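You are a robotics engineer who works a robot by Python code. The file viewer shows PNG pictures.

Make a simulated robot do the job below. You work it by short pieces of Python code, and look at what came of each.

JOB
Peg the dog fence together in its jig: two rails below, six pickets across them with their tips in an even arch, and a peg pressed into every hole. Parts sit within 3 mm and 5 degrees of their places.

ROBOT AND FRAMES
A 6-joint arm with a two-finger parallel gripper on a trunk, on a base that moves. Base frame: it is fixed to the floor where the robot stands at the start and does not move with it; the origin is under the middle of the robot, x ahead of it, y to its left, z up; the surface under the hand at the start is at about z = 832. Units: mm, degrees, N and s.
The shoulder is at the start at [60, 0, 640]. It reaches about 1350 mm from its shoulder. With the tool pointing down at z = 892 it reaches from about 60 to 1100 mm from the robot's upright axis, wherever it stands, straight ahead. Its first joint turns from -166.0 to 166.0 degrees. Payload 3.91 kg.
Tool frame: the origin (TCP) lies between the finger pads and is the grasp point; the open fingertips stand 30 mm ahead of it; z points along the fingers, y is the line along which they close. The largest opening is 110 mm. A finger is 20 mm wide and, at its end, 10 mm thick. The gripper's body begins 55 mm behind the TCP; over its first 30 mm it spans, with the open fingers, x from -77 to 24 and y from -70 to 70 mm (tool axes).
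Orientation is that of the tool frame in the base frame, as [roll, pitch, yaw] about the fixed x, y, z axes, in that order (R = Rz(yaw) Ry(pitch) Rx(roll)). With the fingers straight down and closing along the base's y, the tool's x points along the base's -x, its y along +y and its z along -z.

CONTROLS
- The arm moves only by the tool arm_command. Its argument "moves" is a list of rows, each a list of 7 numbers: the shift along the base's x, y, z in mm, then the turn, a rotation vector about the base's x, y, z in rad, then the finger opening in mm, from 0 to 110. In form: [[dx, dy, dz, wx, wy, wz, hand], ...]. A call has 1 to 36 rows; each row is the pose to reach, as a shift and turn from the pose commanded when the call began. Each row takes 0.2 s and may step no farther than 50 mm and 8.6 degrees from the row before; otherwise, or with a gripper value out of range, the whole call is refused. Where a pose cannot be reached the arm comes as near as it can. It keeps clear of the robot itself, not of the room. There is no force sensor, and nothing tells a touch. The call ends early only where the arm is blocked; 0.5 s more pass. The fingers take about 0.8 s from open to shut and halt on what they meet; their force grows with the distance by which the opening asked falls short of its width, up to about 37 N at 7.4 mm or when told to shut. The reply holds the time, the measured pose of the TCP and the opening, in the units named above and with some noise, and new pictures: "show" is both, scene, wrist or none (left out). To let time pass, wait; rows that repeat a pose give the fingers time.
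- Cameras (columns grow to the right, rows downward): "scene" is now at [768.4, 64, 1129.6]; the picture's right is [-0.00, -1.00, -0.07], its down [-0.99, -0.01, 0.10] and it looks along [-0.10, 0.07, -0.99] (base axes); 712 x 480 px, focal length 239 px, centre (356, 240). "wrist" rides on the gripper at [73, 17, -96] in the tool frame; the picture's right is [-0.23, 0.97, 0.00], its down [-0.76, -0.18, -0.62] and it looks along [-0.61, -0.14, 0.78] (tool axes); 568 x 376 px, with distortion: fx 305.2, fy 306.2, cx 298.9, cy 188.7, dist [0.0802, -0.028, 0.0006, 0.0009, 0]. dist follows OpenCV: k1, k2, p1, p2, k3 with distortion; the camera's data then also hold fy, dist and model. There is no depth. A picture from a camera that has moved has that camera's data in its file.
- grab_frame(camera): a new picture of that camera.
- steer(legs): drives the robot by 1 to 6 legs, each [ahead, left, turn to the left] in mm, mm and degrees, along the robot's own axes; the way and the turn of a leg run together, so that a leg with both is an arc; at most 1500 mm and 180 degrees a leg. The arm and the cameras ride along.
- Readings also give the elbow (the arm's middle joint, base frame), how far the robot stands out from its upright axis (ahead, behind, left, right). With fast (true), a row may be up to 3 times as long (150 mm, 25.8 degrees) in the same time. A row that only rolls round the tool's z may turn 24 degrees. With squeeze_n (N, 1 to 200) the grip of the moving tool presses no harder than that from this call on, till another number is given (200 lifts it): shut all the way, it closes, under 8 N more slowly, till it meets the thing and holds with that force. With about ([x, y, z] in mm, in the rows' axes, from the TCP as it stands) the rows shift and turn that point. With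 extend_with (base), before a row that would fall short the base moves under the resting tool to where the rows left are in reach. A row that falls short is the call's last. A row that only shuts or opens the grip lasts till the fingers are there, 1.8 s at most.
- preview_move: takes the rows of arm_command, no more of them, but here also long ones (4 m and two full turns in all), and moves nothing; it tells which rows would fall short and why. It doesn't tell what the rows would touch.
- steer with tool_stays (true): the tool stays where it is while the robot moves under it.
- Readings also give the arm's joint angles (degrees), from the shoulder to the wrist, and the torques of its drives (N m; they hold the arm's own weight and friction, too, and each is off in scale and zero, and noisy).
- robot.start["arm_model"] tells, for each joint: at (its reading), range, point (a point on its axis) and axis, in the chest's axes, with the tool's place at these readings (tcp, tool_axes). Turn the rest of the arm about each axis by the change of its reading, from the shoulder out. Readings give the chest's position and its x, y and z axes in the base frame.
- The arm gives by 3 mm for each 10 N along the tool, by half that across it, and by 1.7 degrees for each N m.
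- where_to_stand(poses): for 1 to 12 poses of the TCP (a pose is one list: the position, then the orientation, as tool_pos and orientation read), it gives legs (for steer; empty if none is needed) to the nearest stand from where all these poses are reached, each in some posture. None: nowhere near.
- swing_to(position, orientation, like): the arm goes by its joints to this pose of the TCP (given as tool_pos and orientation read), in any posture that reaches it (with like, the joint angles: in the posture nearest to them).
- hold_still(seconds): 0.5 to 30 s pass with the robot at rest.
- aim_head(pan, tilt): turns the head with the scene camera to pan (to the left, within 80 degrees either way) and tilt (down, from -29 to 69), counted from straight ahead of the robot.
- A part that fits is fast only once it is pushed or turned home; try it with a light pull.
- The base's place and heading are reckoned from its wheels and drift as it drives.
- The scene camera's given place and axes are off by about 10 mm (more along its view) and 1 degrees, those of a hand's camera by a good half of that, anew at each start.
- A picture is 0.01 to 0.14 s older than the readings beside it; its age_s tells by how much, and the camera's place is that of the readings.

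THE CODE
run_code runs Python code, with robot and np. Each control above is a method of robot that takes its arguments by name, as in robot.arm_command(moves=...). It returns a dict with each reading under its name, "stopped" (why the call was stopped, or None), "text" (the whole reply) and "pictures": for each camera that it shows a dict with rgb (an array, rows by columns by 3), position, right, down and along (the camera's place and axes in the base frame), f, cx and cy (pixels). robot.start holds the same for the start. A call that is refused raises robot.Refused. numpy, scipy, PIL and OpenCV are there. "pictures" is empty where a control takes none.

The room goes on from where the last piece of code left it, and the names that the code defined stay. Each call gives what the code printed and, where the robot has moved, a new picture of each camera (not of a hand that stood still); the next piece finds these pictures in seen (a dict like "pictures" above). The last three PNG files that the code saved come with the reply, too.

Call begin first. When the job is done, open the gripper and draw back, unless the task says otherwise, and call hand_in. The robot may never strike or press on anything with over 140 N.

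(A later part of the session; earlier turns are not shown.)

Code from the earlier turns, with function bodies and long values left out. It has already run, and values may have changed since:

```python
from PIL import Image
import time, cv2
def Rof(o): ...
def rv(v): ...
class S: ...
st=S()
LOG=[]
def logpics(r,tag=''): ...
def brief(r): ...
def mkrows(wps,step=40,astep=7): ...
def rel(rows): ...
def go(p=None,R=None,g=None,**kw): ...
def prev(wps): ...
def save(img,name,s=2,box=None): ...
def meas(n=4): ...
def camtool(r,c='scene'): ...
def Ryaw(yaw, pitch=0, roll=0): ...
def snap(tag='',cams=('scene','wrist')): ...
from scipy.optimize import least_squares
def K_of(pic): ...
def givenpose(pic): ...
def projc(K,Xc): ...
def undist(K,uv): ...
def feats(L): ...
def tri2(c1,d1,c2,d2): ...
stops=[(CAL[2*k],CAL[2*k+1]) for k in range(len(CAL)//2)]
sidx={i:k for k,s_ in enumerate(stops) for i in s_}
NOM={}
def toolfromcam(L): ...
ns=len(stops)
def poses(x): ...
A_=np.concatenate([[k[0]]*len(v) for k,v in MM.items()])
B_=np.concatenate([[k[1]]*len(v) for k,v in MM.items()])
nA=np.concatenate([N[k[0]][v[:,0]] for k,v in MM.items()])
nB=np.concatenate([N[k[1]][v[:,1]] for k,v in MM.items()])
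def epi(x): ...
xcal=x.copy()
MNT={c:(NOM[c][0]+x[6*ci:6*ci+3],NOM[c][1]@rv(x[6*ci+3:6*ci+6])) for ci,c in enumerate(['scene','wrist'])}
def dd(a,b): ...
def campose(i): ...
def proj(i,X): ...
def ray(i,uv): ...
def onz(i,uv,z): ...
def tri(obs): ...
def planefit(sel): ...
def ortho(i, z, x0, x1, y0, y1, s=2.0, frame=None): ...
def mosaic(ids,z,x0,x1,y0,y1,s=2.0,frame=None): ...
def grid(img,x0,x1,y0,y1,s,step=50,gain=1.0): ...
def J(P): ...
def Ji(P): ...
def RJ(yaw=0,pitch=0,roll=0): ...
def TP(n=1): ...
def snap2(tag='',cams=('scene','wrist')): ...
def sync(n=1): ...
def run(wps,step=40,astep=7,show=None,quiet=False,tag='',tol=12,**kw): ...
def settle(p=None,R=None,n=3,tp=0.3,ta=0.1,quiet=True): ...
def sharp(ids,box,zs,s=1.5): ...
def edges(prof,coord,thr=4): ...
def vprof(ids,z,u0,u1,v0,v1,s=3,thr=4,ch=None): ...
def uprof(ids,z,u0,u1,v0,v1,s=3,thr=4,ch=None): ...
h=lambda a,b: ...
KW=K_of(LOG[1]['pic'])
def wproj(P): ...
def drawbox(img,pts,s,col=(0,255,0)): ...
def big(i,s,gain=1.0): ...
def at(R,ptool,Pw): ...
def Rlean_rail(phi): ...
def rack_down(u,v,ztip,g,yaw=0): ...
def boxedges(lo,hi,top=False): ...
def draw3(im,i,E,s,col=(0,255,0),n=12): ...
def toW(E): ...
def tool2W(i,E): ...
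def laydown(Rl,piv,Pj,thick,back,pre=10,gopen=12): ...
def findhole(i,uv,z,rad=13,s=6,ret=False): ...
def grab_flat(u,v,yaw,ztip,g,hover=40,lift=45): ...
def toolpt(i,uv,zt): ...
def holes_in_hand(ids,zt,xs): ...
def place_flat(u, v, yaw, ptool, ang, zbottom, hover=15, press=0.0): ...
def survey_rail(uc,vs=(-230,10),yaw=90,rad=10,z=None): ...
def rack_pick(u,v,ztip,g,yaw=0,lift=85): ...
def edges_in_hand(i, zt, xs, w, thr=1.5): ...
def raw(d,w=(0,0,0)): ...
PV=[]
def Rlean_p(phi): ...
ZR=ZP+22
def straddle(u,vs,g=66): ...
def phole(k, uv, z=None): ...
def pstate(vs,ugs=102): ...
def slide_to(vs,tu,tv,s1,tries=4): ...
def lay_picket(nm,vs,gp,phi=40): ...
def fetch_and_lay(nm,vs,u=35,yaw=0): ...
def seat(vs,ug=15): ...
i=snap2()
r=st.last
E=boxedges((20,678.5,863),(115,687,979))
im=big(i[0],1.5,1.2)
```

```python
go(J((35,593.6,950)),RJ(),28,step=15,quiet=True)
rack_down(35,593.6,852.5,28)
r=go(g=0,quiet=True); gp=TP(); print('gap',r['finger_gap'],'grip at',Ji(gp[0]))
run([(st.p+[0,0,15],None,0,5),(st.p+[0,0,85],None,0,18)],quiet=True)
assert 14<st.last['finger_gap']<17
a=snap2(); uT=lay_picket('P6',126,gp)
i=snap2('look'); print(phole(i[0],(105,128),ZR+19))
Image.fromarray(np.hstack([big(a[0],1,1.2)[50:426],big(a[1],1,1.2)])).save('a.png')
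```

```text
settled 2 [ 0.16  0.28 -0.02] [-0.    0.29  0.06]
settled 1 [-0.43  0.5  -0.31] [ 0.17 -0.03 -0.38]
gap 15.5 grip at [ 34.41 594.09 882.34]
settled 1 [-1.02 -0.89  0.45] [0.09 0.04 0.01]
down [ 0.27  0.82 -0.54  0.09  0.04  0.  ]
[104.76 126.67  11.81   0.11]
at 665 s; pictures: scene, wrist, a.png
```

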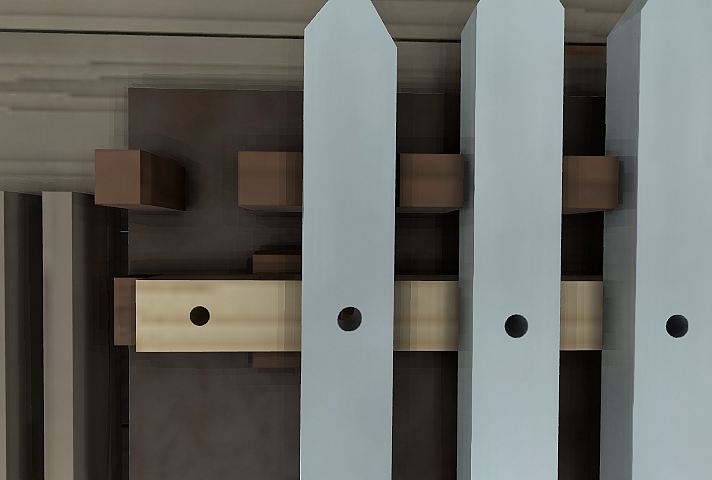

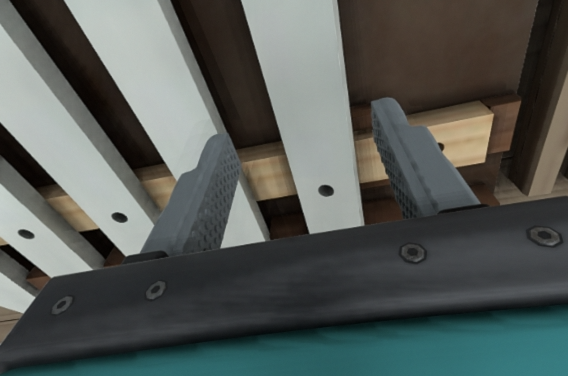

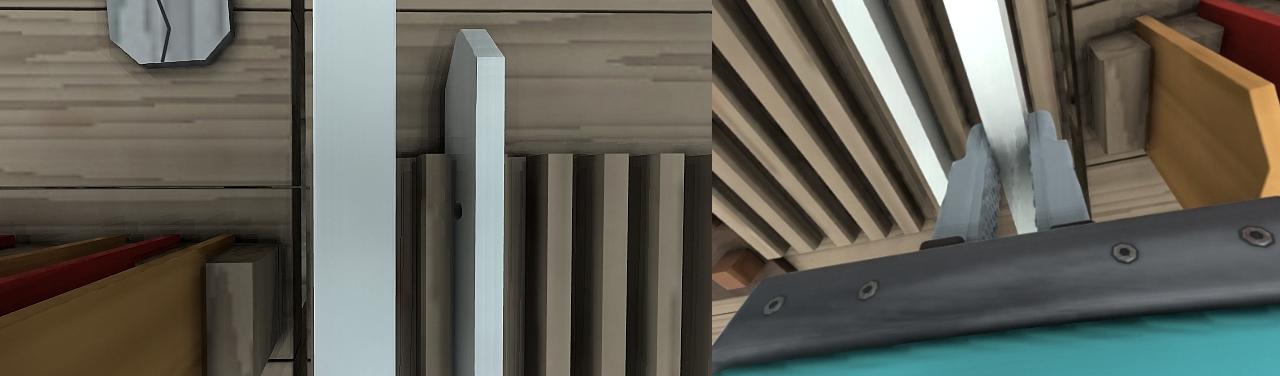

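```python
s=seat(126)
h_=fetch_and_lay('P4',210)
```

```text
settled 2 [-0.03 -0.73  0.14] [-0.16 -0.14 -0.34]
settled 1 [-0.38  0.31 -0.29] [0.16 0.03 0.13]
nudged [104.99 125.24  11.9    0.05] 868.37 -0.16
gap 44.2 [105.63 125.08  12.01   0.04]
  try 0 [ 99.02 125.09  11.91   0.05] 868.58 -0.08
  try 1 [100.3  125.49  11.87   0.04] 868.64 -0.13
released [100.73 125.65  11.61   0.04] 869.57 -0.11
settled 2 [ 0.14  0.17 -0.33] [ 0.34 -0.37 -0.04]
settled 1 [ 0.17 -0.18  0.48] [-0.22  0.26 -0.04]
gap 15.5 grip at [ 35.1  517.09 882.94]
settled 1 [-0.36  0.02 -0.32] [ 0.18 -0.05 -0.13]
down [ 0.44 -1.51  0.27 -0.32  0.16  0.23]
[106.04 213.03  11.94   0.08]
at 718 s; pictures: scene, wrist
```

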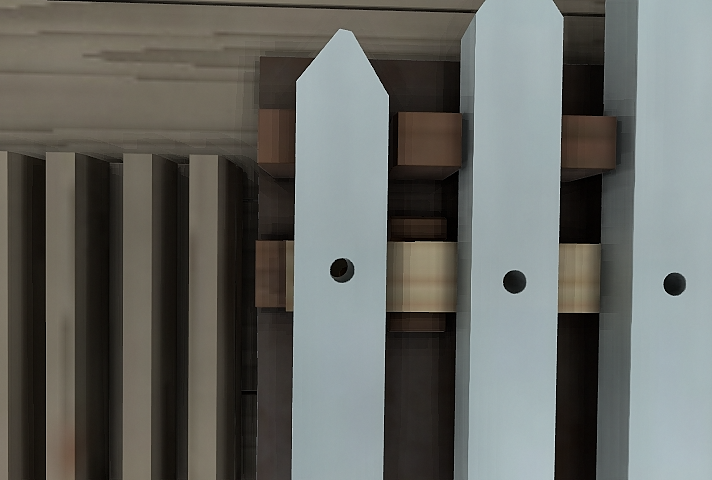

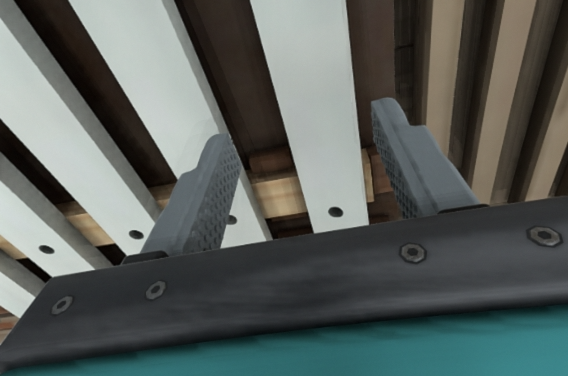

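```python
s=seat(210,10)
run([(st.p+[0,0,45],None,None,20)],quiet=True)
def look_hole(u,v,z=915):
    go(J((u-106.3,v-0.9,z)),RJ(),quiet=True); settle(J((u-106.3,v-0.9,z)),RJ(),n=1,tp=1,ta=0.5)
    return snap2('hole',('scene',))[0]
HV={};HP={}
VSL=(210,126,42,-42,-126,-210)
for u,vl in ((100,VSL),(-110,VSL[::-1])):
    for v in vl:
        k=look_hole(u,v); HV[u,v]=k; HP[u,v]=phole(k,(u,v),868.9); print(u,v,HP[u,v],Ji(campose(k)[0]))
def tile(k,u,v,z,rad=9,s=13,gain=2.2):
    o,ok=ortho(k,z,u-rad,u+rad,v-rad,v+rad,s,J); return np.clip(255*(o/255.)**0.55*1.1,0,255).astype(np.uint8)
Image.fromarray(np.vstack([np.hstack([tile(HV[u,v],u,v,868.9) for v in VSL]) for u in (100,-110)])).save('a.png')
```

```text
settled 1 [0.42 0.01 0.06] [-0.01  0.23 -0.08]
settled 2 [-0.59  0.76  0.11] [-0.12 -0.21 -0.07]
nudged [106.07 209.07  11.77   0.04] 868.94 0.0
gap 44.1 [105.81 209.05  11.76   0.03]
  try 0 [ 99.49 209.1   11.77   0.04] 868.92 -0.01
  try 1 [100.97 210.36  11.58   0.04] 869.66 0.03
  try 2 [ 99.48 210.29  11.6    0.05] 869.57 0.01
  try 3 [ 99.59 209.17  11.87   0.03] 869.17 -0.01
released [ 99.98 209.2   11.65   0.03] 869.4 -0.01
100 210 [ 99.75 209.32  11.69   0.06] [106.49 207.44 952.14]
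100 126 [100.38 125.73  11.68   0.06] [106.76 123.53 952.23]
100 42 [99.88 42.24 11.75  0.08] [105.83  41.6  952.55]
100 -42 [ 99.72 -41.62  11.69   0.05] [107.55 -44.53 951.82]
100 -126 [ 100.04 -125.95   11.72    0.06] [ 106.4  -127.19  952.24]
100 -210 [ 100.22 -209.66   11.65    0.08] [ 106.14 -211.18  951.83]
-110 -210 [-109.7  -209.85   11.65    0.08] [-103.07 -210.76  952.02]
-110 -126 [-109.8  -125.97   11.67    0.07] [-103.28 -127.83  952.14]
-110 -42 [-110.23  -41.81   11.61    0.07] [-102.78  -42.76  951.13]
-110 42 [-110.15   42.19   11.6     0.09] [-102.6    39.96  952.74]
-110 126 [-109.6   126.04   11.6     0.1 ] [-103.62  124.1   951.42]
-110 210 [-110.13  209.27   11.69    0.09] [-102.74  207.97  952.12]
at 785 s; pictures: scene, wrist, a.png
```

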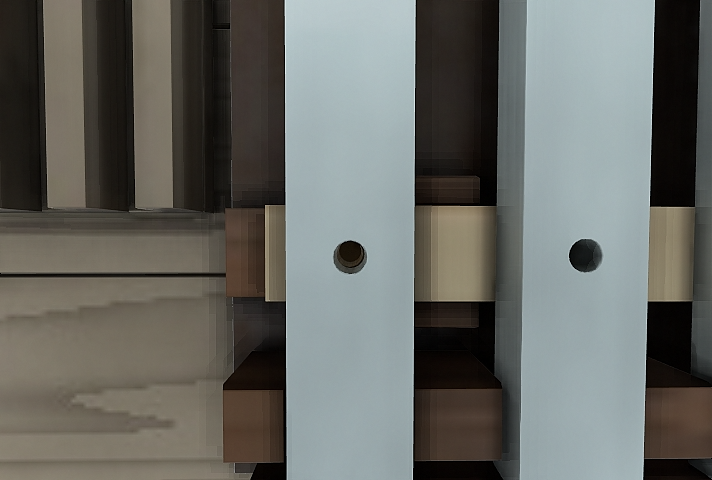

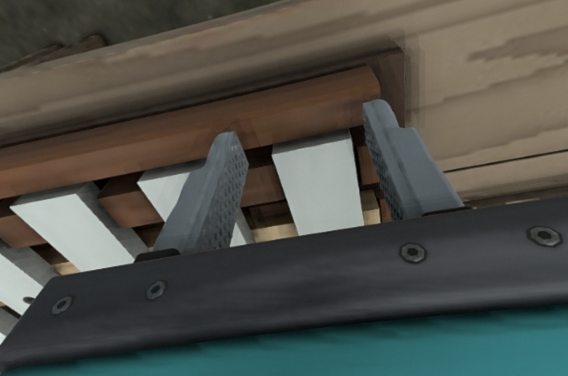

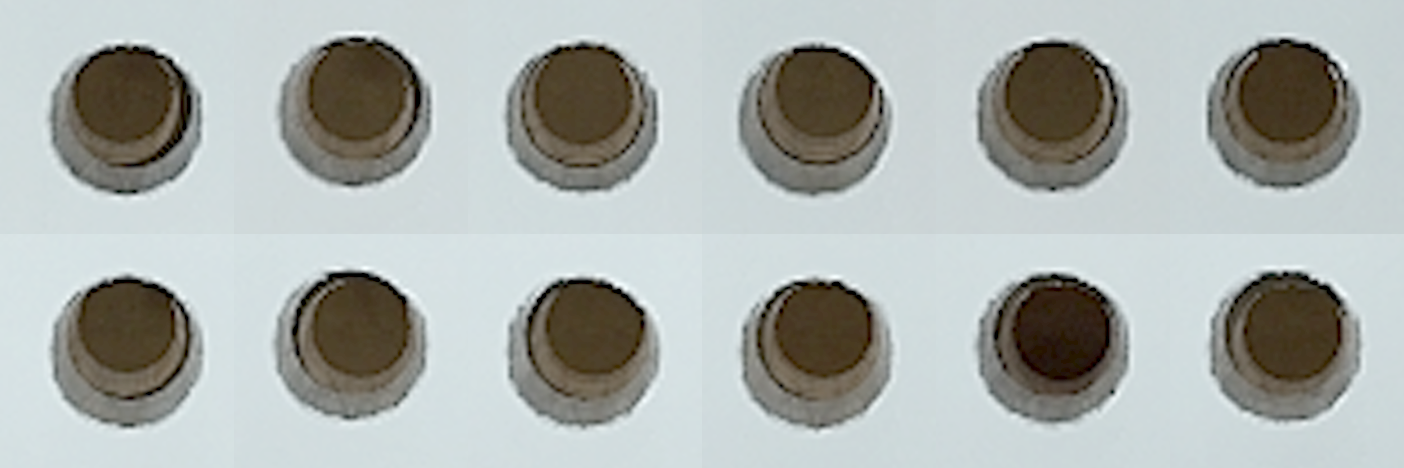

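```python
go(J((-110,210,960)),RJ(),quiet=True); go(J((-70,0,1130)),RJ(),quiet=True); ov=snap2('ov')
zs=np.arange(868,892,1.0)
print(sharp(PV,(-200,20,-440,-290),zs,2))
print(sharp(PV,(-215,35,-450,-275),np.arange(836,850,1.0),2))
box=(-220,40,-460,-270)
ims=[grid(mosaic(PV,z,*box,3,J),*box,3,step=20,gain=1.4) for z in (843,877,880)]
Image.fromarray(np.hstack(ims)).save('a.png')
```

```text
(np.float64(891.0), array([ 7.3,  7.3,  7.3,  7.8,  7.8,  7.8,  7.9,  7.9,  7.9,  7.9,  8. ,  8.1,  8.2,  8.4,  8.5,  8.4,  8.9,  9.2,  9.4,  9.5,  9.6, 10. , 10.5, 11.6], dtype=float32))
(np.float64(841.0), array([ 5.9,  6.2,  6.2,  6.7,  8.3, 11.2,  8. ,  6.6,  6.4,  6.5,  6.5,  6.6,  6.5,  6.3], dtype=float32))
at 789 s; pictures: scene, wrist, a.png
```

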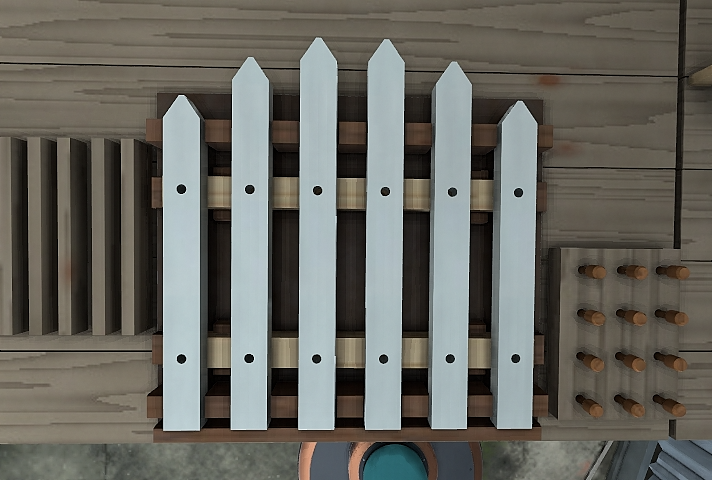

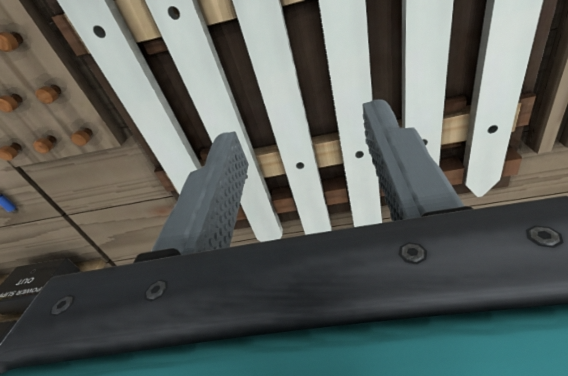

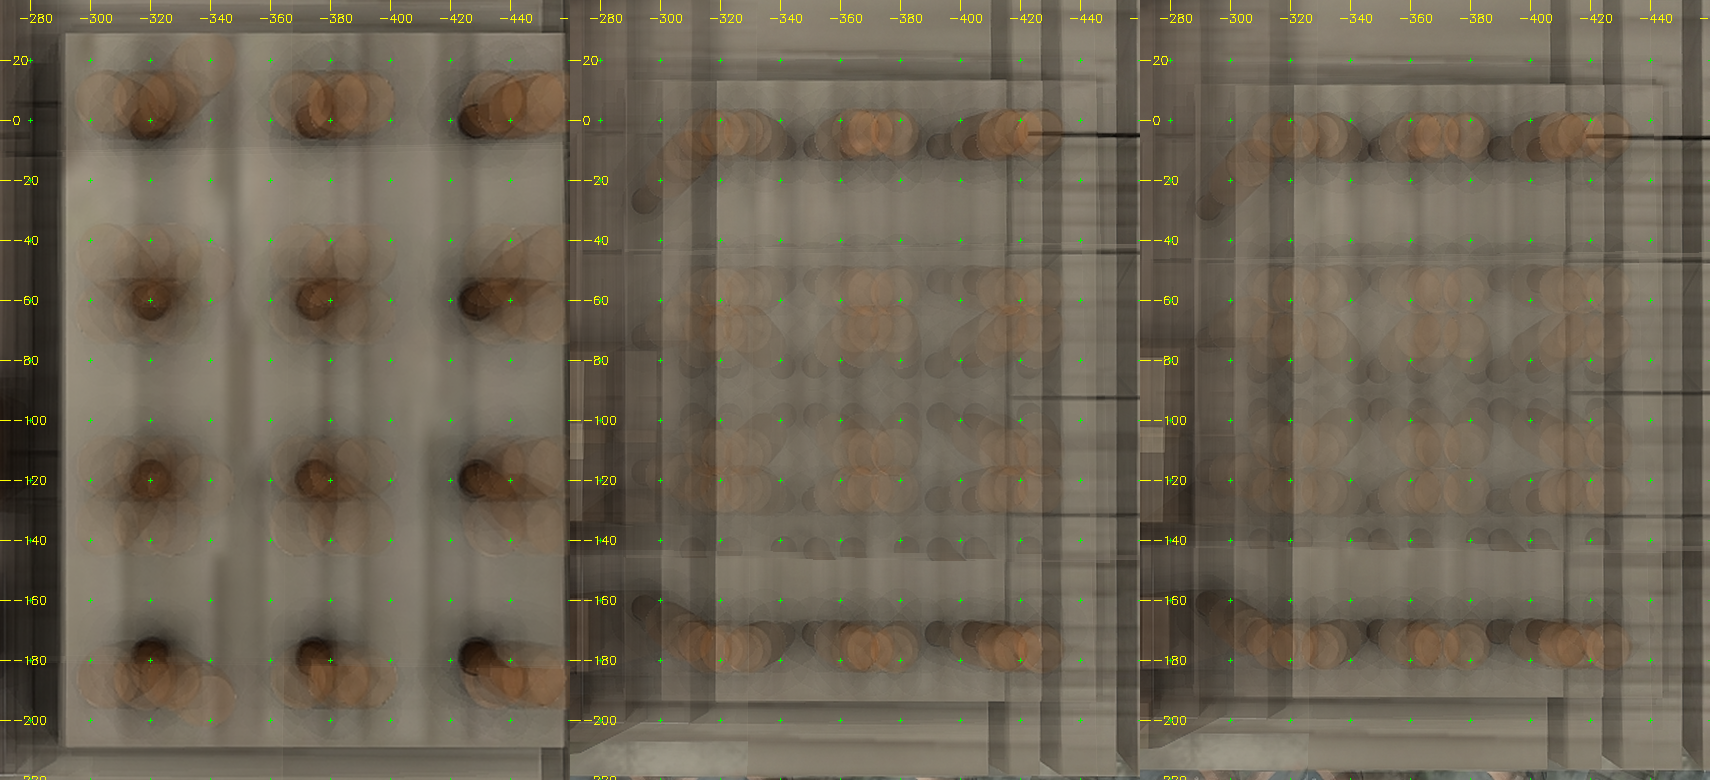

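```python
print(sharp(PV,(-200,20,-440,-305),np.arange(858,872,0.5),2))
Rs=RJ(0,0,-45)
go(J((-150,-230,1000)),RJ(),quiet=True); go(J((-175,-275,915)),Rs,quiet=True); sv=snap2('pegside')
save(big(sv[0],1,1.5),'b.png',2.2)
def vplane(i,v,u0,u1,z0,z1,s=10):
    us=u1-(np.arange(int((u1-u0)*s))+.5)/s; zs=z1-(np.arange(int((z1-z0)*s))+.5)/s
    Z,U=np.meshgrid(zs,us,indexing='ij'); P=J(np.stack([U,U*0+v,Z],-1)); uv=proj(i,P).astype(np.float32)
    return cv2.remap(LOG[i]['pic']['rgb'],uv[...,0],uv[...,1],cv2.INTER_CUBIC)
box=(-220,40,-460,-270)
ims=[grid(mosaic(PV,z,*box,3,J),*box,3,step=20,gain=1.4) for z in (841,864,866)]
Image.fromarray(np.hstack(ims)).save('a.png')
```

```text
(np.float64(864.0), array([ 4.7,  4.7,  4.8,  4.9,  6.6,  6.6,  5.9,  6. ,  6.1,  6.5,  7.5,  9.5, 10.1,  9.5,  8.4,  8.2,  8.2,  7.9,  7.6,  7.5,  7.3,  7.3,  7.3,  7.3,  7.3,  7.4,  8. ,
        8.1], dtype=float32))
at 795 s; pictures: scene, wrist, b.png, a.png
```

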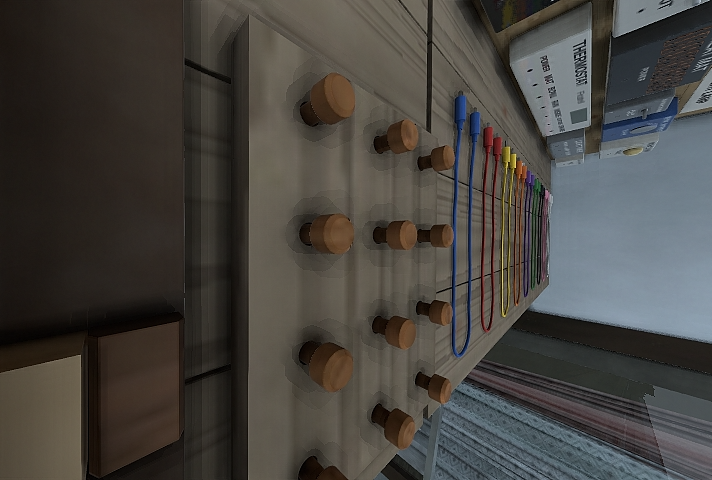

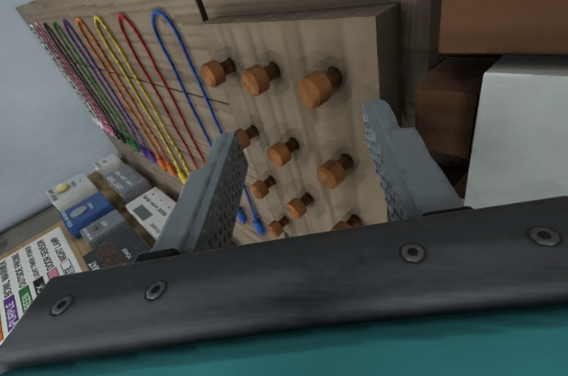

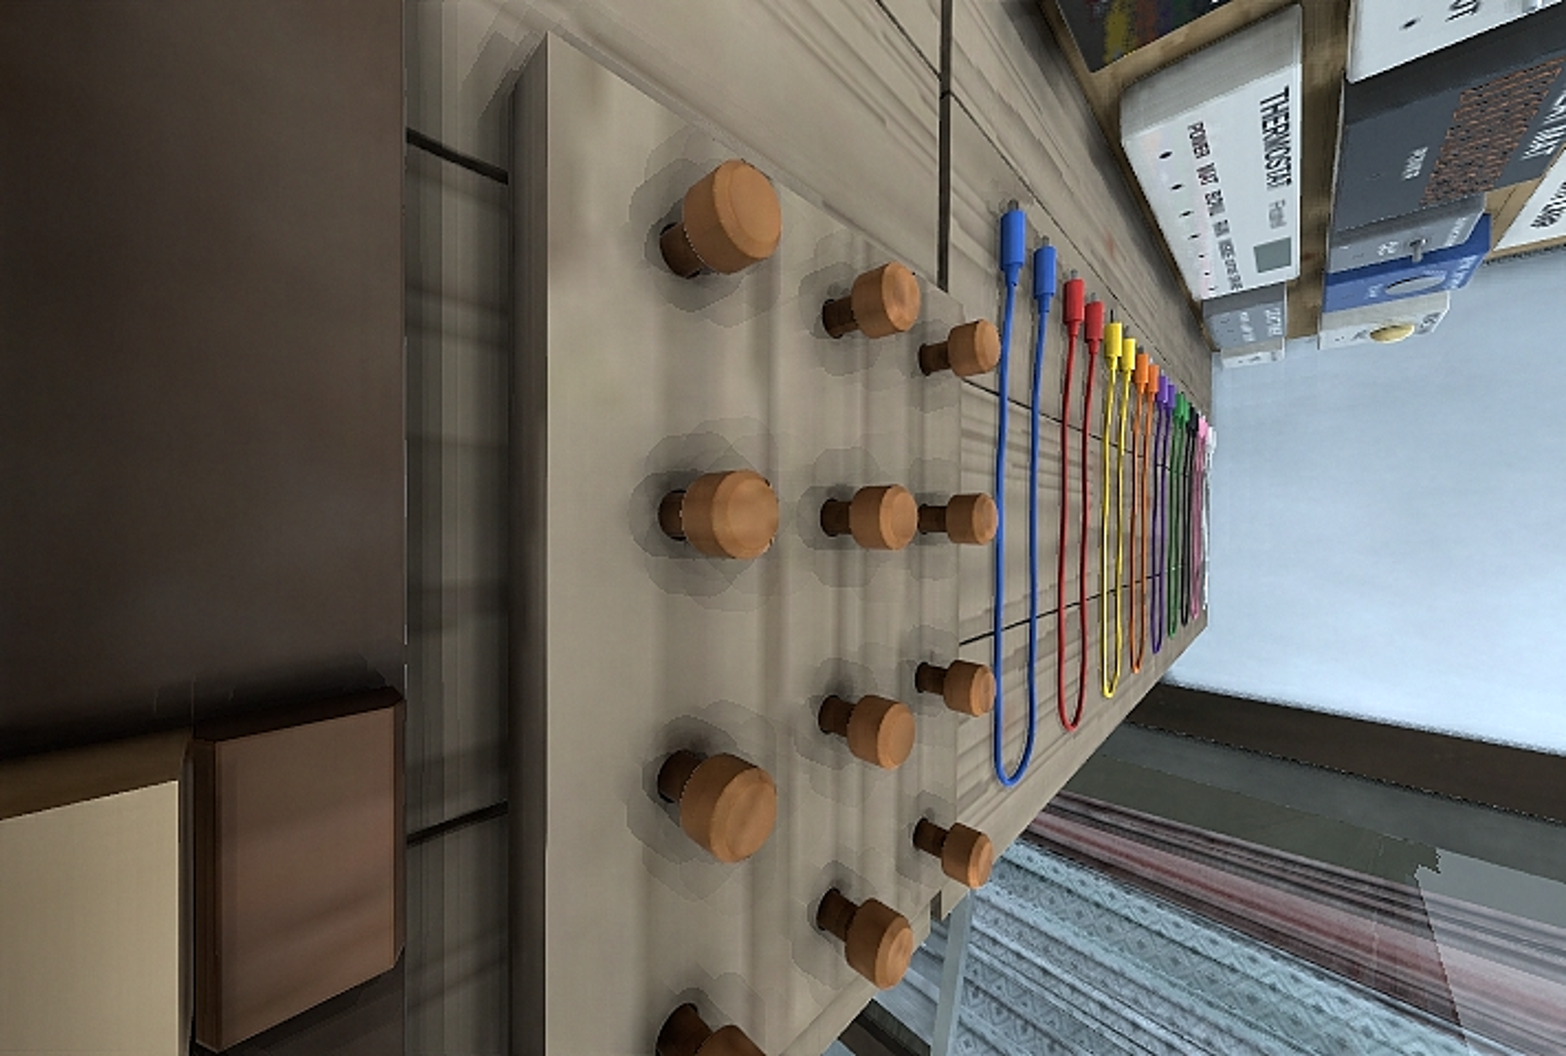

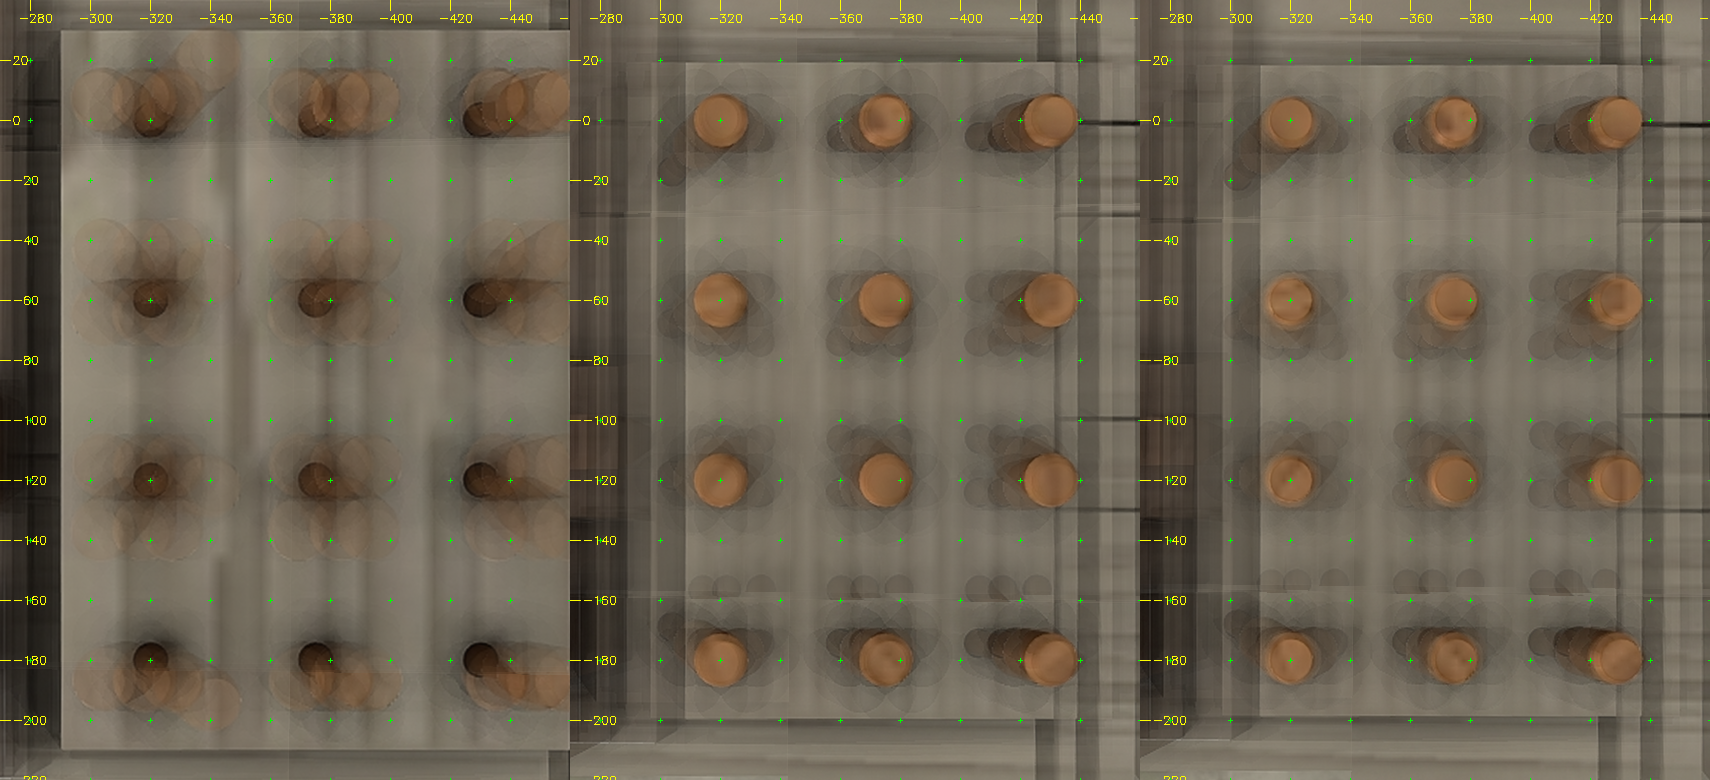

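```python
go(st.p+[0,0,60],quiet=True); go(J((-100,-320,960)),RJ(),32,quiet=True)
def peghead(k,u,v,z=864.0):
    s=6; rad=15; box=(u-rad,u+rad,v-rad,v+rad); o,ok=ortho(k,z,*box,s,J)
    if not ok.all(): return None
    o=o.astype(np.float32); g=cv2.GaussianBlur((o[...,0]-o[...,2])/(o.sum(2)+20),(0,0),1.2); c0=np.array([rad*s-.5]*2)
    cam=Ji(campose(k)[0]); away=np.array([-(v-cam[1]),-(u-cam[0])]); dist=np.linalg.norm(away); away/=dist+1e-9
    th=np.linspace(0,2*np.pi,72,endpoint=False); D=np.c_[np.cos(th),np.sin(th)]
    if dist>9: D=D[D@away>-0.1]
    rr=np.arange(7,11,0.05)*s
    X=(c0[0]+np.outer(D[:,0],rr)).astype(np.float32);Y=(c0[1]+np.outer(D[:,1],rr)).astype(np.float32)
    j=(-np.gradient(cv2.remap(g,X,Y,cv2.INTER_LINEAR),axis=1)).argmax(1); n=np.arange(len(D)); P=np.c_[X[n,j],Y[n,j]].astype(float)
    f=least_squares(lambda x:np.hypot(P[:,0]-x[0],P[:,1]-x[1])-9*s,c0,loss='cauchy',f_scale=0.2*s); c0=f.x
    return np.array([box[1]-(c0[1]+.5)/s,box[3]-(c0[0]+.5)/s,np.median(abs(f.fun))/s,dist])
PEG={}
for u in (0,-60,-120,-180):
    for v in (-320,-375,-430):
        o=np.array([h_ for h_ in (peghead(k,u,v) for k in PV) if h_ is not None and h_[3]<75])
        PEG[u,v]=o[:,:2].mean(0); print(u,v,len(o),PEG[u,v],o[:,:2].std(0),o[:,2].mean())
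```

```text
0 -320 2 [  -0.47 -320.13] [0.05 0.28] 0.09368557367156724
0 -375 2 [  -0.39 -375.23] [0.07 0.31] 0.07959208960585981
0 -430 1 [  -0.33 -429.97] [0. 0.] 0.08143127542954905
-60 -320 2 [ -60.24 -319.87] [0.06 0.12] 0.1848003270121712
-60 -375 2 [ -59.77 -375.12] [0.26 0.28] 0.2483889461088742
-60 -430 1 [ -59.71 -429.98] [0. 0.] 0.176279858634017
-120 -320 2 [-120.41 -320.  ] [0.1  0.07] 0.1394331315920227
-120 -375 2 [-120.33 -375.13] [0.12 0.38] 0.15788124761492978
-120 -430 1 [-120.31 -429.96] [0. 0.] 0.06378782606118112
-180 -320 2 [-180.05 -320.02] [0.19 0.04] 0.19397782105511188
-180 -375 2 [-179.63 -375.38] [0.09 0.42] 0.1260231306152934
-180 -430 1 [-179.84 -429.97] [0. 0.] 0.14396291612043535
at 798 s; pictures: scene, wrist
```

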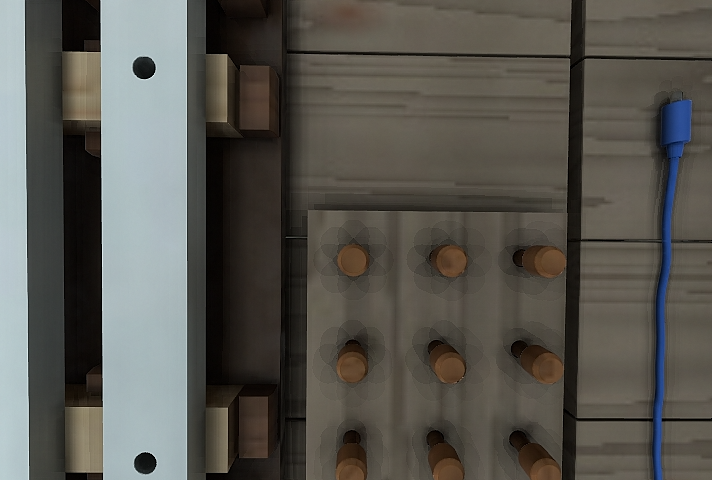

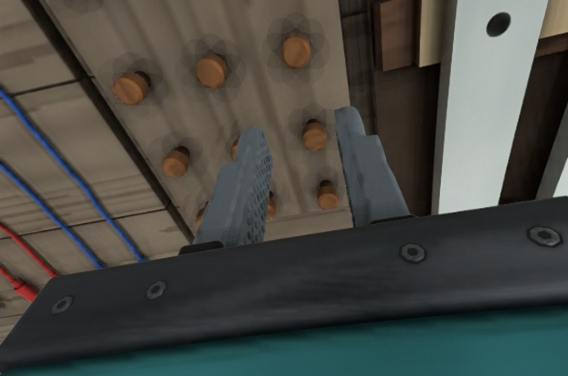

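```python
def peg_pick(key,ztip=854.5):
    u,v=PEG[key]; R=RJ(); P=at(R,(0,-0.25,30),J((u,v,ztip)))
    run([(np.r_[st.p[:2],max(st.p[2],945)],R,32,25),(np.r_[P[:2],945],R,32,35),(P+[0,0,22],R,32,20)],quiet=True)
    settle(P+[0,0,22],R,n=1,tp=0.6,ta=0.3)
    go(P,R,step=10,quiet=True); e=settle(P,R,n=4,tp=0.6,ta=0.3)
    a=snap2('pegopen')
    r=go(g=0,quiet=True); b=snap2('pegshut'); p,R2=LOG[b[0]]['true']
    inhand=R2.T@(J((u,v,866))-p)
    run([(st.p+[0,0,24],None,0,4),(np.r_[st.p[:2],945],None,0,15)],quiet=True)
    c=snap2('peghold')
    print('peg',key,'err',e,'gap',r['finger_gap'],st.last['finger_gap'],'top in hand',inhand)
    return dict(a=a,b=b,c=c,top=inhand,R=R2)
pg=peg_pick((0,-320))
crop=lambda k:cv2.resize(np.clip(LOG[k]['pic']['rgb'][50:200,220:370]*1.5,0,255).astype(np.uint8),None,fx=3.5,fy=3.5,interpolation=cv2.INTER_CUBIC)
Image.fromarray(np.hstack([crop(pg[q][1]) for q in 'abc'])).save('a.png')
```

```text
peg (0, -320) err (array([-0.34, -0.12,  0.19]), array([-0.15,  0.1 , -0.17])) gap 16.7 16.7 top in hand [-0.42 -0.29 18.51]
at 813 s; pictures: scene, wrist, a.png
```

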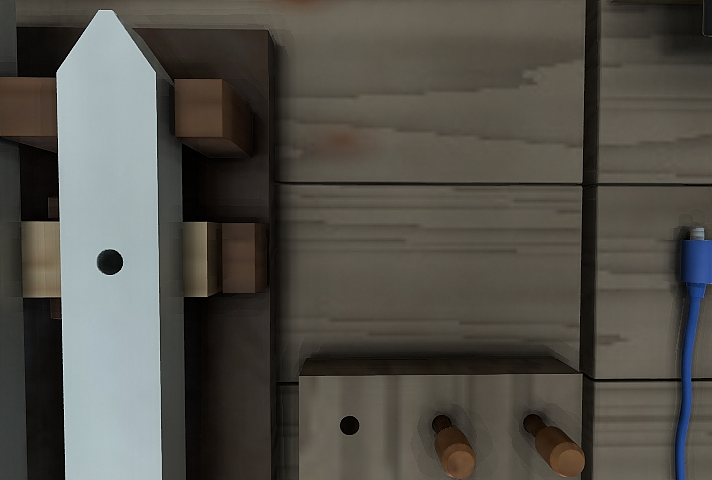

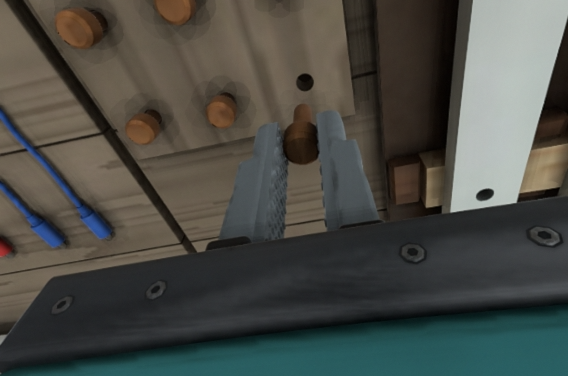

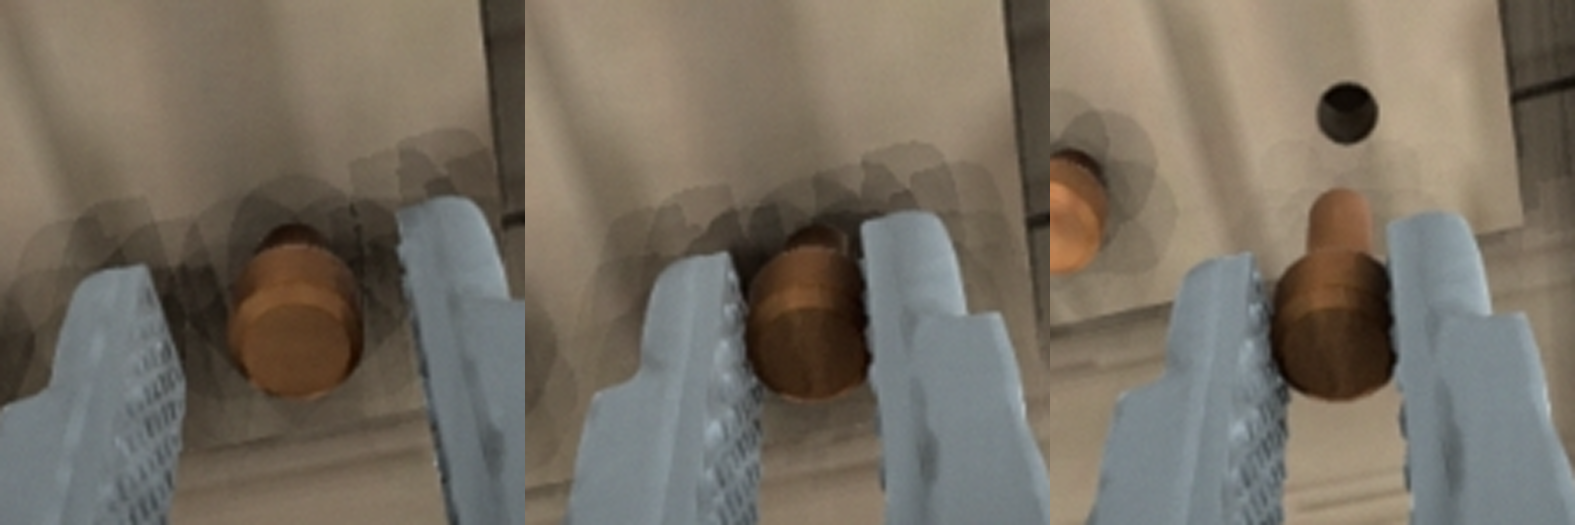

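```python
MW0=MNT['wrist']; MNT['wrist']=(MW0[0]+np.array([2.0,0.0,0]),MW0[1])
def circ(c,r,n=36): return np.array([[c[0]+r*np.cos(t),c[1]+r*np.sin(t),c[2]] for t in np.linspace(0,2*np.pi,n+1)])
def pegview(k,top,L=44,hole=None,s=7,box=(255,70,345,175)):
    im=cv2.resize(np.clip(LOG[k]['pic']['rgb'][box[1]:box[3],box[0]:box[2]]*1.6,0,255).astype(np.uint8),None,fx=s,fy=s,interpolation=cv2.INTER_CUBIC)
    C=[(circ(top,7),(0,255,0)),(circ(top+[0,0,2],9),(0,255,0)),(circ(top+[0,0,14],9),(0,255,0)),(circ(top+[0,0,L],4),(0,255,255)),(circ(top+[0,0,L-3],5),(0,255,255))]
    if hole is not None:
        p,R=LOG[k]['true']; C.append(((circ(hole,5.85)-p)@R,(255,0,0)))
    for c_,col in C:
        uv=wproj(c_)-box[:2]; drawbox(im,[(uv[j],uv[j+1]) for j in range(0,len(uv)-1,2)],s,col)
    return im
def peg_hover(u,v,pg,h=4,L=45):
    hp=HP[u,v]; R=RJ()
    tip=pg['top']+pg['R'].T@np.array([0,0,-L]); P=at(R,tip,J((hp[0],hp[1],869.0)))
    run([(np.r_[P[:2],max(945,P[2]+12)],R,0,30),(P+[0,0,h+4],R,0,10)],quiet=True)
    e=settle(P+[0,0,h],R,n=5,tp=0.5,ta=0.3); print('hover',e)
    return P,R
P,R=peg_hover(100,-210,pg,h=6)
k=snap2('hover')
Image.fromarray(np.hstack([pegview(pg['c'][1],pg['top']),pegview(k[1],pg['top'],hole=J((*HP[100,-210][:2],869)))])).save('a.png')
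```

```text
hover (array([ 0.23, -0.73,  0.55]), array([ 0.39,  0.09, -0.19]))
at 823 s; pictures: scene, wrist, a.png
```

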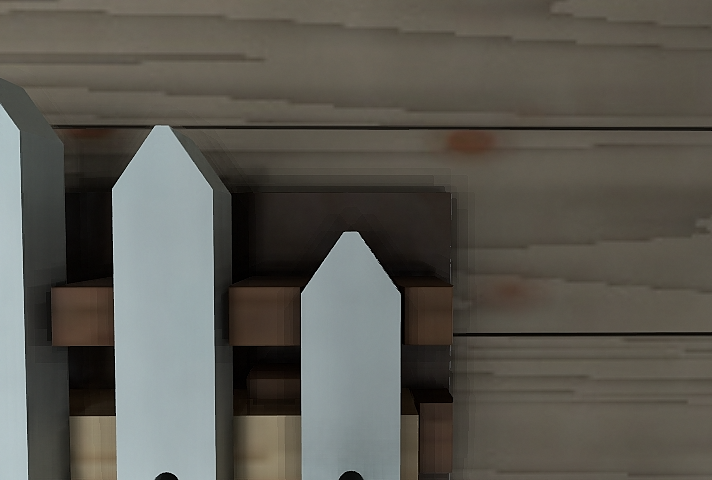

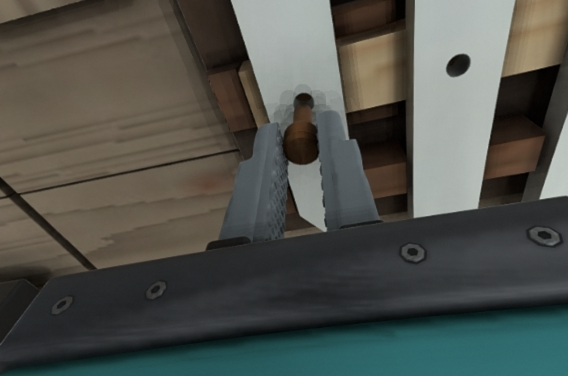

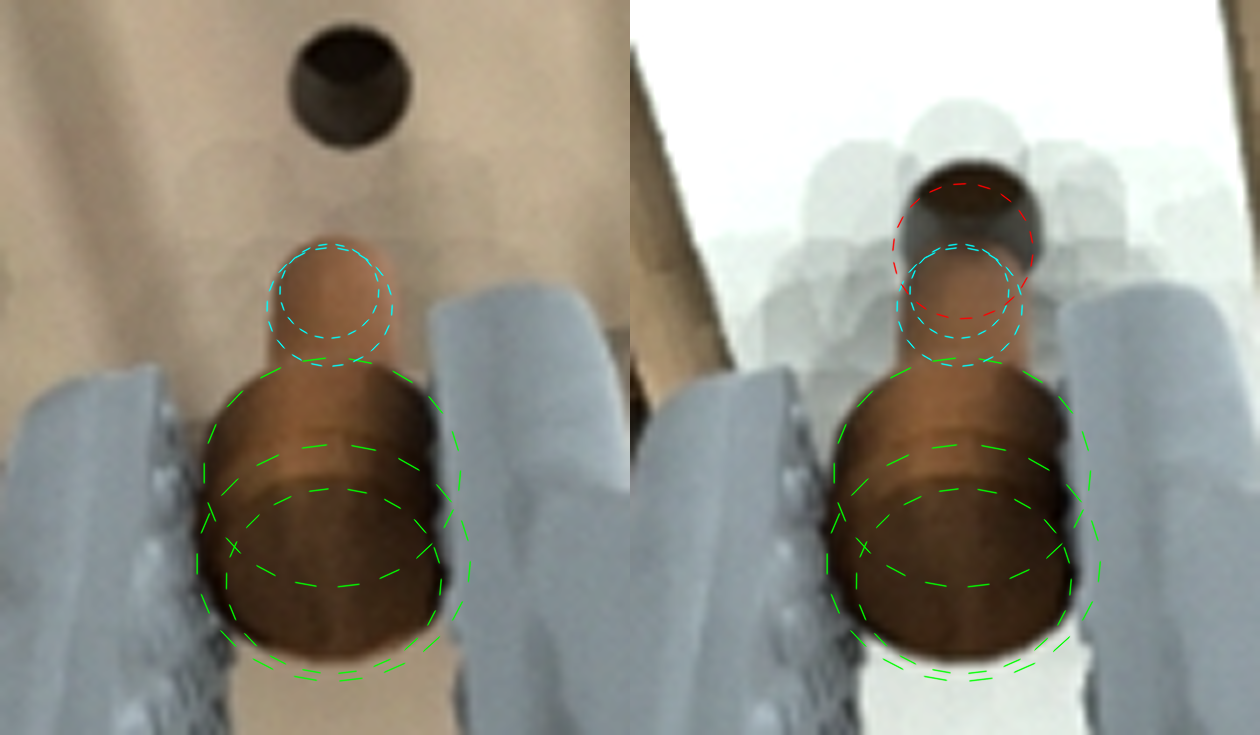

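```python
for kk in range(84,len(LOG)):
    L=LOG[kk]
    if L['cam']!='wrist' or 'true' not in L or L['tag'] not in('look','ov','hover','peghold','pegside'): continue
    p,R_=L['true']; L['pose']=(p+R_@MW0[0],R_@MW0[1]); out=[]
    for (u,v),hp in HP.items():
        uv=proj(kk,J((hp[0],hp[1],868.9)))
        if not(15<uv[0]<550 and 15<uv[1]<215): continue
        h_=findhole(kk,hp[:2],868.9,rad=9)
        if h_ is not None and h_[3]<0.15 and 10.5<h_[2]<12.5: out.append((u,v,np.round(h_[:2]-hp[:2],2).tolist(),np.round(uv).tolist()))
    print(kk,L['tag'],Ji(p),out)
for kk in (93,95,97,len(LOG)-1,ov[1]):
    L=LOG[kk]; print(kk,dd(toolfromcam(L),L['true']),dd((L['tp'],L['tR']),L['true']),L['head'])
def patch(kk): return cv2.resize(LOG[kk]['pic']['rgb'][235:270,395:430],None,fx=8,fy=8,interpolation=cv2.INTER_CUBIC)
Image.fromarray(np.hstack([patch(kk) for kk in (1,27,95,ov[1],len(LOG)-1)])).save('a.png')
```

```text
143 look [   8.06 -211.77  950.6 ] []
159 look [  33.3  -127.5   949.45] []
168 look [ 45.75 -41.84 948.92] [(100, -210, [0.42, 0.63], [105.0, 208.0])]
177 look [ 45.92  41.24 947.78] [(100, -126, [0.48, 0.55], [106.0, 207.0])]
188 look [ 31.09 126.12 950.05] []
197 look [  8.75 208.17 950.49] []
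218 ov [ -70.29   -1.12 1129.13] [(100, 210, [1.01, 1.32], [491.0, 128.0]), (100, 42, [0.74, 1.07], [358.0, 154.0]), (100, -42, [0.63, 0.77], [299.0, 165.0]), (-110, -210, [0.31, 0.98], [98.0, 31.0])]
220 pegside [-174.77 -276.31  915.29] []
226 peghold [  -0.82 -321.21  944.31] [(100, -210, [1.03, 1.55], [482.0, 194.0])]
228 hover [  99.87 -210.16  939.06] [(100, -126, [0.42, 1.41], [455.0, 65.0])]
93 [ 1.82 -0.27  0.54 -0.08 -0.03 -0.01] [-1.17 -0.11  0.3   0.08  0.   -0.03] [0.0, 0.1]
95 [ 2.54 -0.27  0.82  0.01 -0.12 -0.07] [-0.18  1.4   0.66  0.1   0.01 -0.04] [0.0, 0.1]
97 [ 0.85 -0.87  0.59  0.01  0.01  0.  ] [ 0.43 -1.29 -0.5   0.13  0.   -0.03] [0.0, 0.1]
228 [-0.56 -0.24 -0.2  -0.09 -0.01 -0.01] [-0.34 -0.72  0.44 -0.08 -0.01 -0.01] [0.0, 0.1]
218 [ 0.37 -0.45 -1.1   0.    0.    0.  ] [-1.66  0.64  0.67 -0.1  -0.04  0.02] [0.0, 0.1]
at 823 s; pictures: a.png
```

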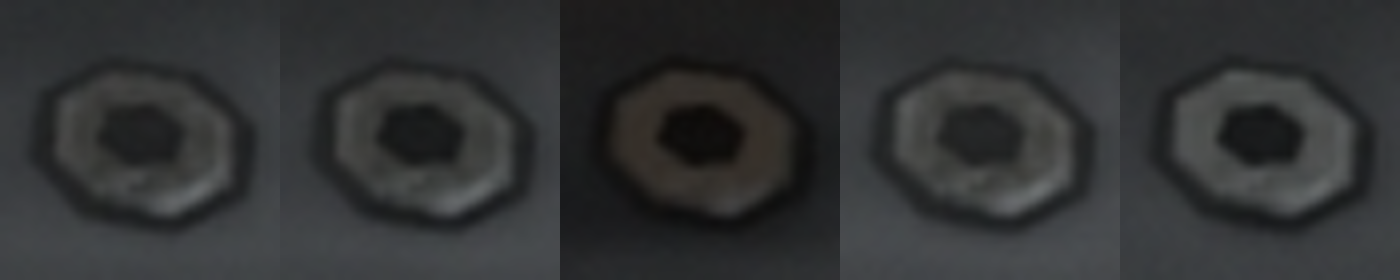

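```python
MNT['wrist']=MW0
T1=[toolfromcam(LOG[a]) for a,b in stops]; T1=[(p+np.array([0.2,0.17,0]),R_) for p,R_ in T1]
def poses2(x):
    out={}
    for i_,k_ in sidx.items():
        c=LOG[i_]['cam']; ci=0 if c=='scene' else 1
        tp=T1[k_][0]+x[15+6*k_:18+6*k_]; tR=rv(x[18+6*k_:21+6*k_])@T1[k_][1]
        mp=NOM[c][0]+x[6*ci:6*ci+3]; mR=NOM[c][1]@rv(x[6*ci+3:6*ci+6])
        out[i_]=(tp+tR@mp+(x[12:15] if ci==0 else 0),tR@mR)
    return out
def epi2(x):
    P_=poses2(x); C=np.zeros((60,3));RR=np.zeros((60,3,3))
    for i_ in P_: C[i_],RR[i_]=P_[i_]
    d1=np.einsum('nij,nj->ni',RR[A_],nA);d2=np.einsum('nij,nj->ni',RR[B_],nB); b=C[B_]-C[A_]
    l1=np.cross(b,d1);l2=np.cross(b,d2)
    return 260*(l1*d2).sum(1)/np.sqrt((l1**2).sum(1)+(l2**2).sum(1))
sig2=np.r_[[10,10,10,1,1,1]*2,5,5,5,[0.1,0.1,0.1,0.02,0.02,0.02]*ns]
x2=np.r_[xcal[:12],np.zeros(3+6*ns)]
for sc in [1,0.5,0.5,0.4]:
    e=epi2(x2); Jm=np.stack([(epi2(x2+1e-4*np.eye(len(x2))[j])-e)/1e-4 for j in range(len(x2))],1)
    w=1/(1+(e/sc)**2); H=Jm.T@(Jm*w[:,None])+np.diag(1/sig2**2); x2=x2-np.linalg.solve(H,Jm.T@(w*e)+x2/sig2**2)
    print(np.median(abs(e)),x2[:15])
print(np.sqrt(np.diag(np.linalg.inv(H)))[:15]); print(x2[15:].reshape(-1,6).std(0))
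for kk in range(len(LOG)):
    L=LOG[kk]
    if L['tag']=='ps' and L['gap']<46:
        E=edges_in_hand(kk,L['true'][0][2]-868.9,[-145,-125,-105,-85,-65],45); print(kk,np.polyfit(E[:,0],E[:,1],1)*[1000,1],end='; ')
```

```text
0.3501935366856592 [ -3.39  -0.96 -11.38  -0.83   0.79  -0.23  -1.75  -1.73  -4.21  -0.12   0.01  -0.11  -0.1    1.08   1.01]
0.2976487585494057 [ -3.36  -1.01 -11.23  -0.83   0.79  -0.23  -1.84  -1.66  -4.28  -0.1    0.01  -0.12  -0.13   1.33   1.29]
0.2896616258347108 [ -3.34  -1.03 -11.17  -0.83   0.79  -0.22  -1.88  -1.64  -4.32  -0.09   0.01  -0.12  -0.14   1.45   1.42]
0.2891393832906475 [ -3.33  -1.04 -11.16  -0.83   0.79  -0.22  -1.91  -1.63  -4.35  -0.09   0.01  -0.13  -0.15   1.5    1.49]
[0.07 0.06 0.23 0.01 0.01 0.01 0.27 0.2  0.29 0.04 0.03 0.02 0.05 0.06 0.26]
[0.03 0.02 0.04 0.   0.   0.01]
151 [-1.75 -1.48]; 152 [-1.75 -1.55]; 153 [-2.   -1.59]; 154 [-1.75 -1.55]; 161 [ 0.75 -1.55]; 162 [ 1.  -1.5]; 163 [ 1.25 -1.49]; 170 [-0.5  -1.56]; 171 [-0.5  -1.56]; 172 [-0.5  -1.56]; 179 [ 1.   -1.54]; 180 [ 0.5  -1.49]; 181 [ 0.75 -1.5 ]; 190 [ 2.   -1.55]; 191 [ 1.25 -1.58]; 192 [ 1.25 -1.55]; 199 [-1.75 -1.5 ]; 200 [-2.   -1.55]; 201 [-1.25 -1.08]; 202 [-1.25 -1.1 ]; 203 [-1.5  -1.51];
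at 823 s; pictures: none, as the robot has not moved
```

```python
YC=-1.53
MW2=(NOM['wrist'][0]+x2[6:9],NOM['wrist'][1]@rv(x2[9:12]))
BOFF=np.array([-0.15,1.5,0.63])
def pegview(k,top,L=43,hole=None,s=5,box=(255,70,345,175)):
    im=cv2.resize(np.clip(LOG[k]['pic']['rgb'][box[1]:box[3],box[0]:box[2]]*1.5,0,255).astype(np.uint8),None,fx=s,fy=s,interpolation=cv2.INTER_CUBIC)
    p,R=LOG[k]['true']; off=R.T@BOFF
    C=[(circ(top+off,7),(0,255,0)),(circ(top+off+[0,0,14],9),(0,255,0)),(circ(top+off+[0,0,L-2],5),(0,255,255))]
    if hole is not None: C.append(((circ(hole+BOFF,5.85)-p)@R,(255,0,0)))
    for c_,col in C:
        uv=projc(KW,(c_-MW2[0])@MW2[1])-box[:2]; drawbox(im,[(uv[j],uv[j+1]) for j in range(0,len(uv)-1,2)],s,col)
    return im
pg['top'][1]=YC
def peg_target(u,v,pg,L=43):
    hp=HP[u,v]; R=RJ(); tip=pg['top']+pg['R'].T@np.array([0,0,-L]); tip[1]=YC
    return at(R,tip,J((hp[0],hp[1],869.0))),R
P,R=peg_target(100,-210,pg); print(settle(P+[0,0,3],R,n=5,tp=0.55,ta=0.3))
HW=J((*HP[100,-210][:2],869))
ims=[pegview(snap2('hover')[1],pg['top'],hole=HW)]
for d in (4,12,20):
    go(P+[0,0,-d],R,step=2,quiet=True); k=snap2('ins'); p,R2=LOG[k[0]]['true']; print(d,dd((p,R2),(st.p,R)),st.last['joint torques'],LOG[k[0]]['gap'])
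    ims.append(pegview(k[1],pg['top'],hole=HW))
    if p[2]-st.p[2]>2: break
Image.fromarray(np.hstack(ims)).save('a.png')
```

```text
(array([-0.32,  0.66, -0.31]), array([-0.1 , -0.06, -0.19]))
4 [-0.72 -0.23  0.48 -0.1  -0.06 -0.19] [-2.97, -34.51, -1.97, -20.4, -0.03, -0.36, -0.28] 16.7
12 [-0.9  -0.46  1.45 -0.17 -0.28  0.28] [-3.22, -34.38, -2.06, -18.92, -0.01, 0.19, -0.22] 16.7
20 [-0.67 -0.29  1.87 -0.22 -0.11  0.28] [-4.26, -31.15, -2.6, -16.69, 0.22, 0.01, -0.22] 16.7
at 839 s; pictures: scene, wrist, a.png
```

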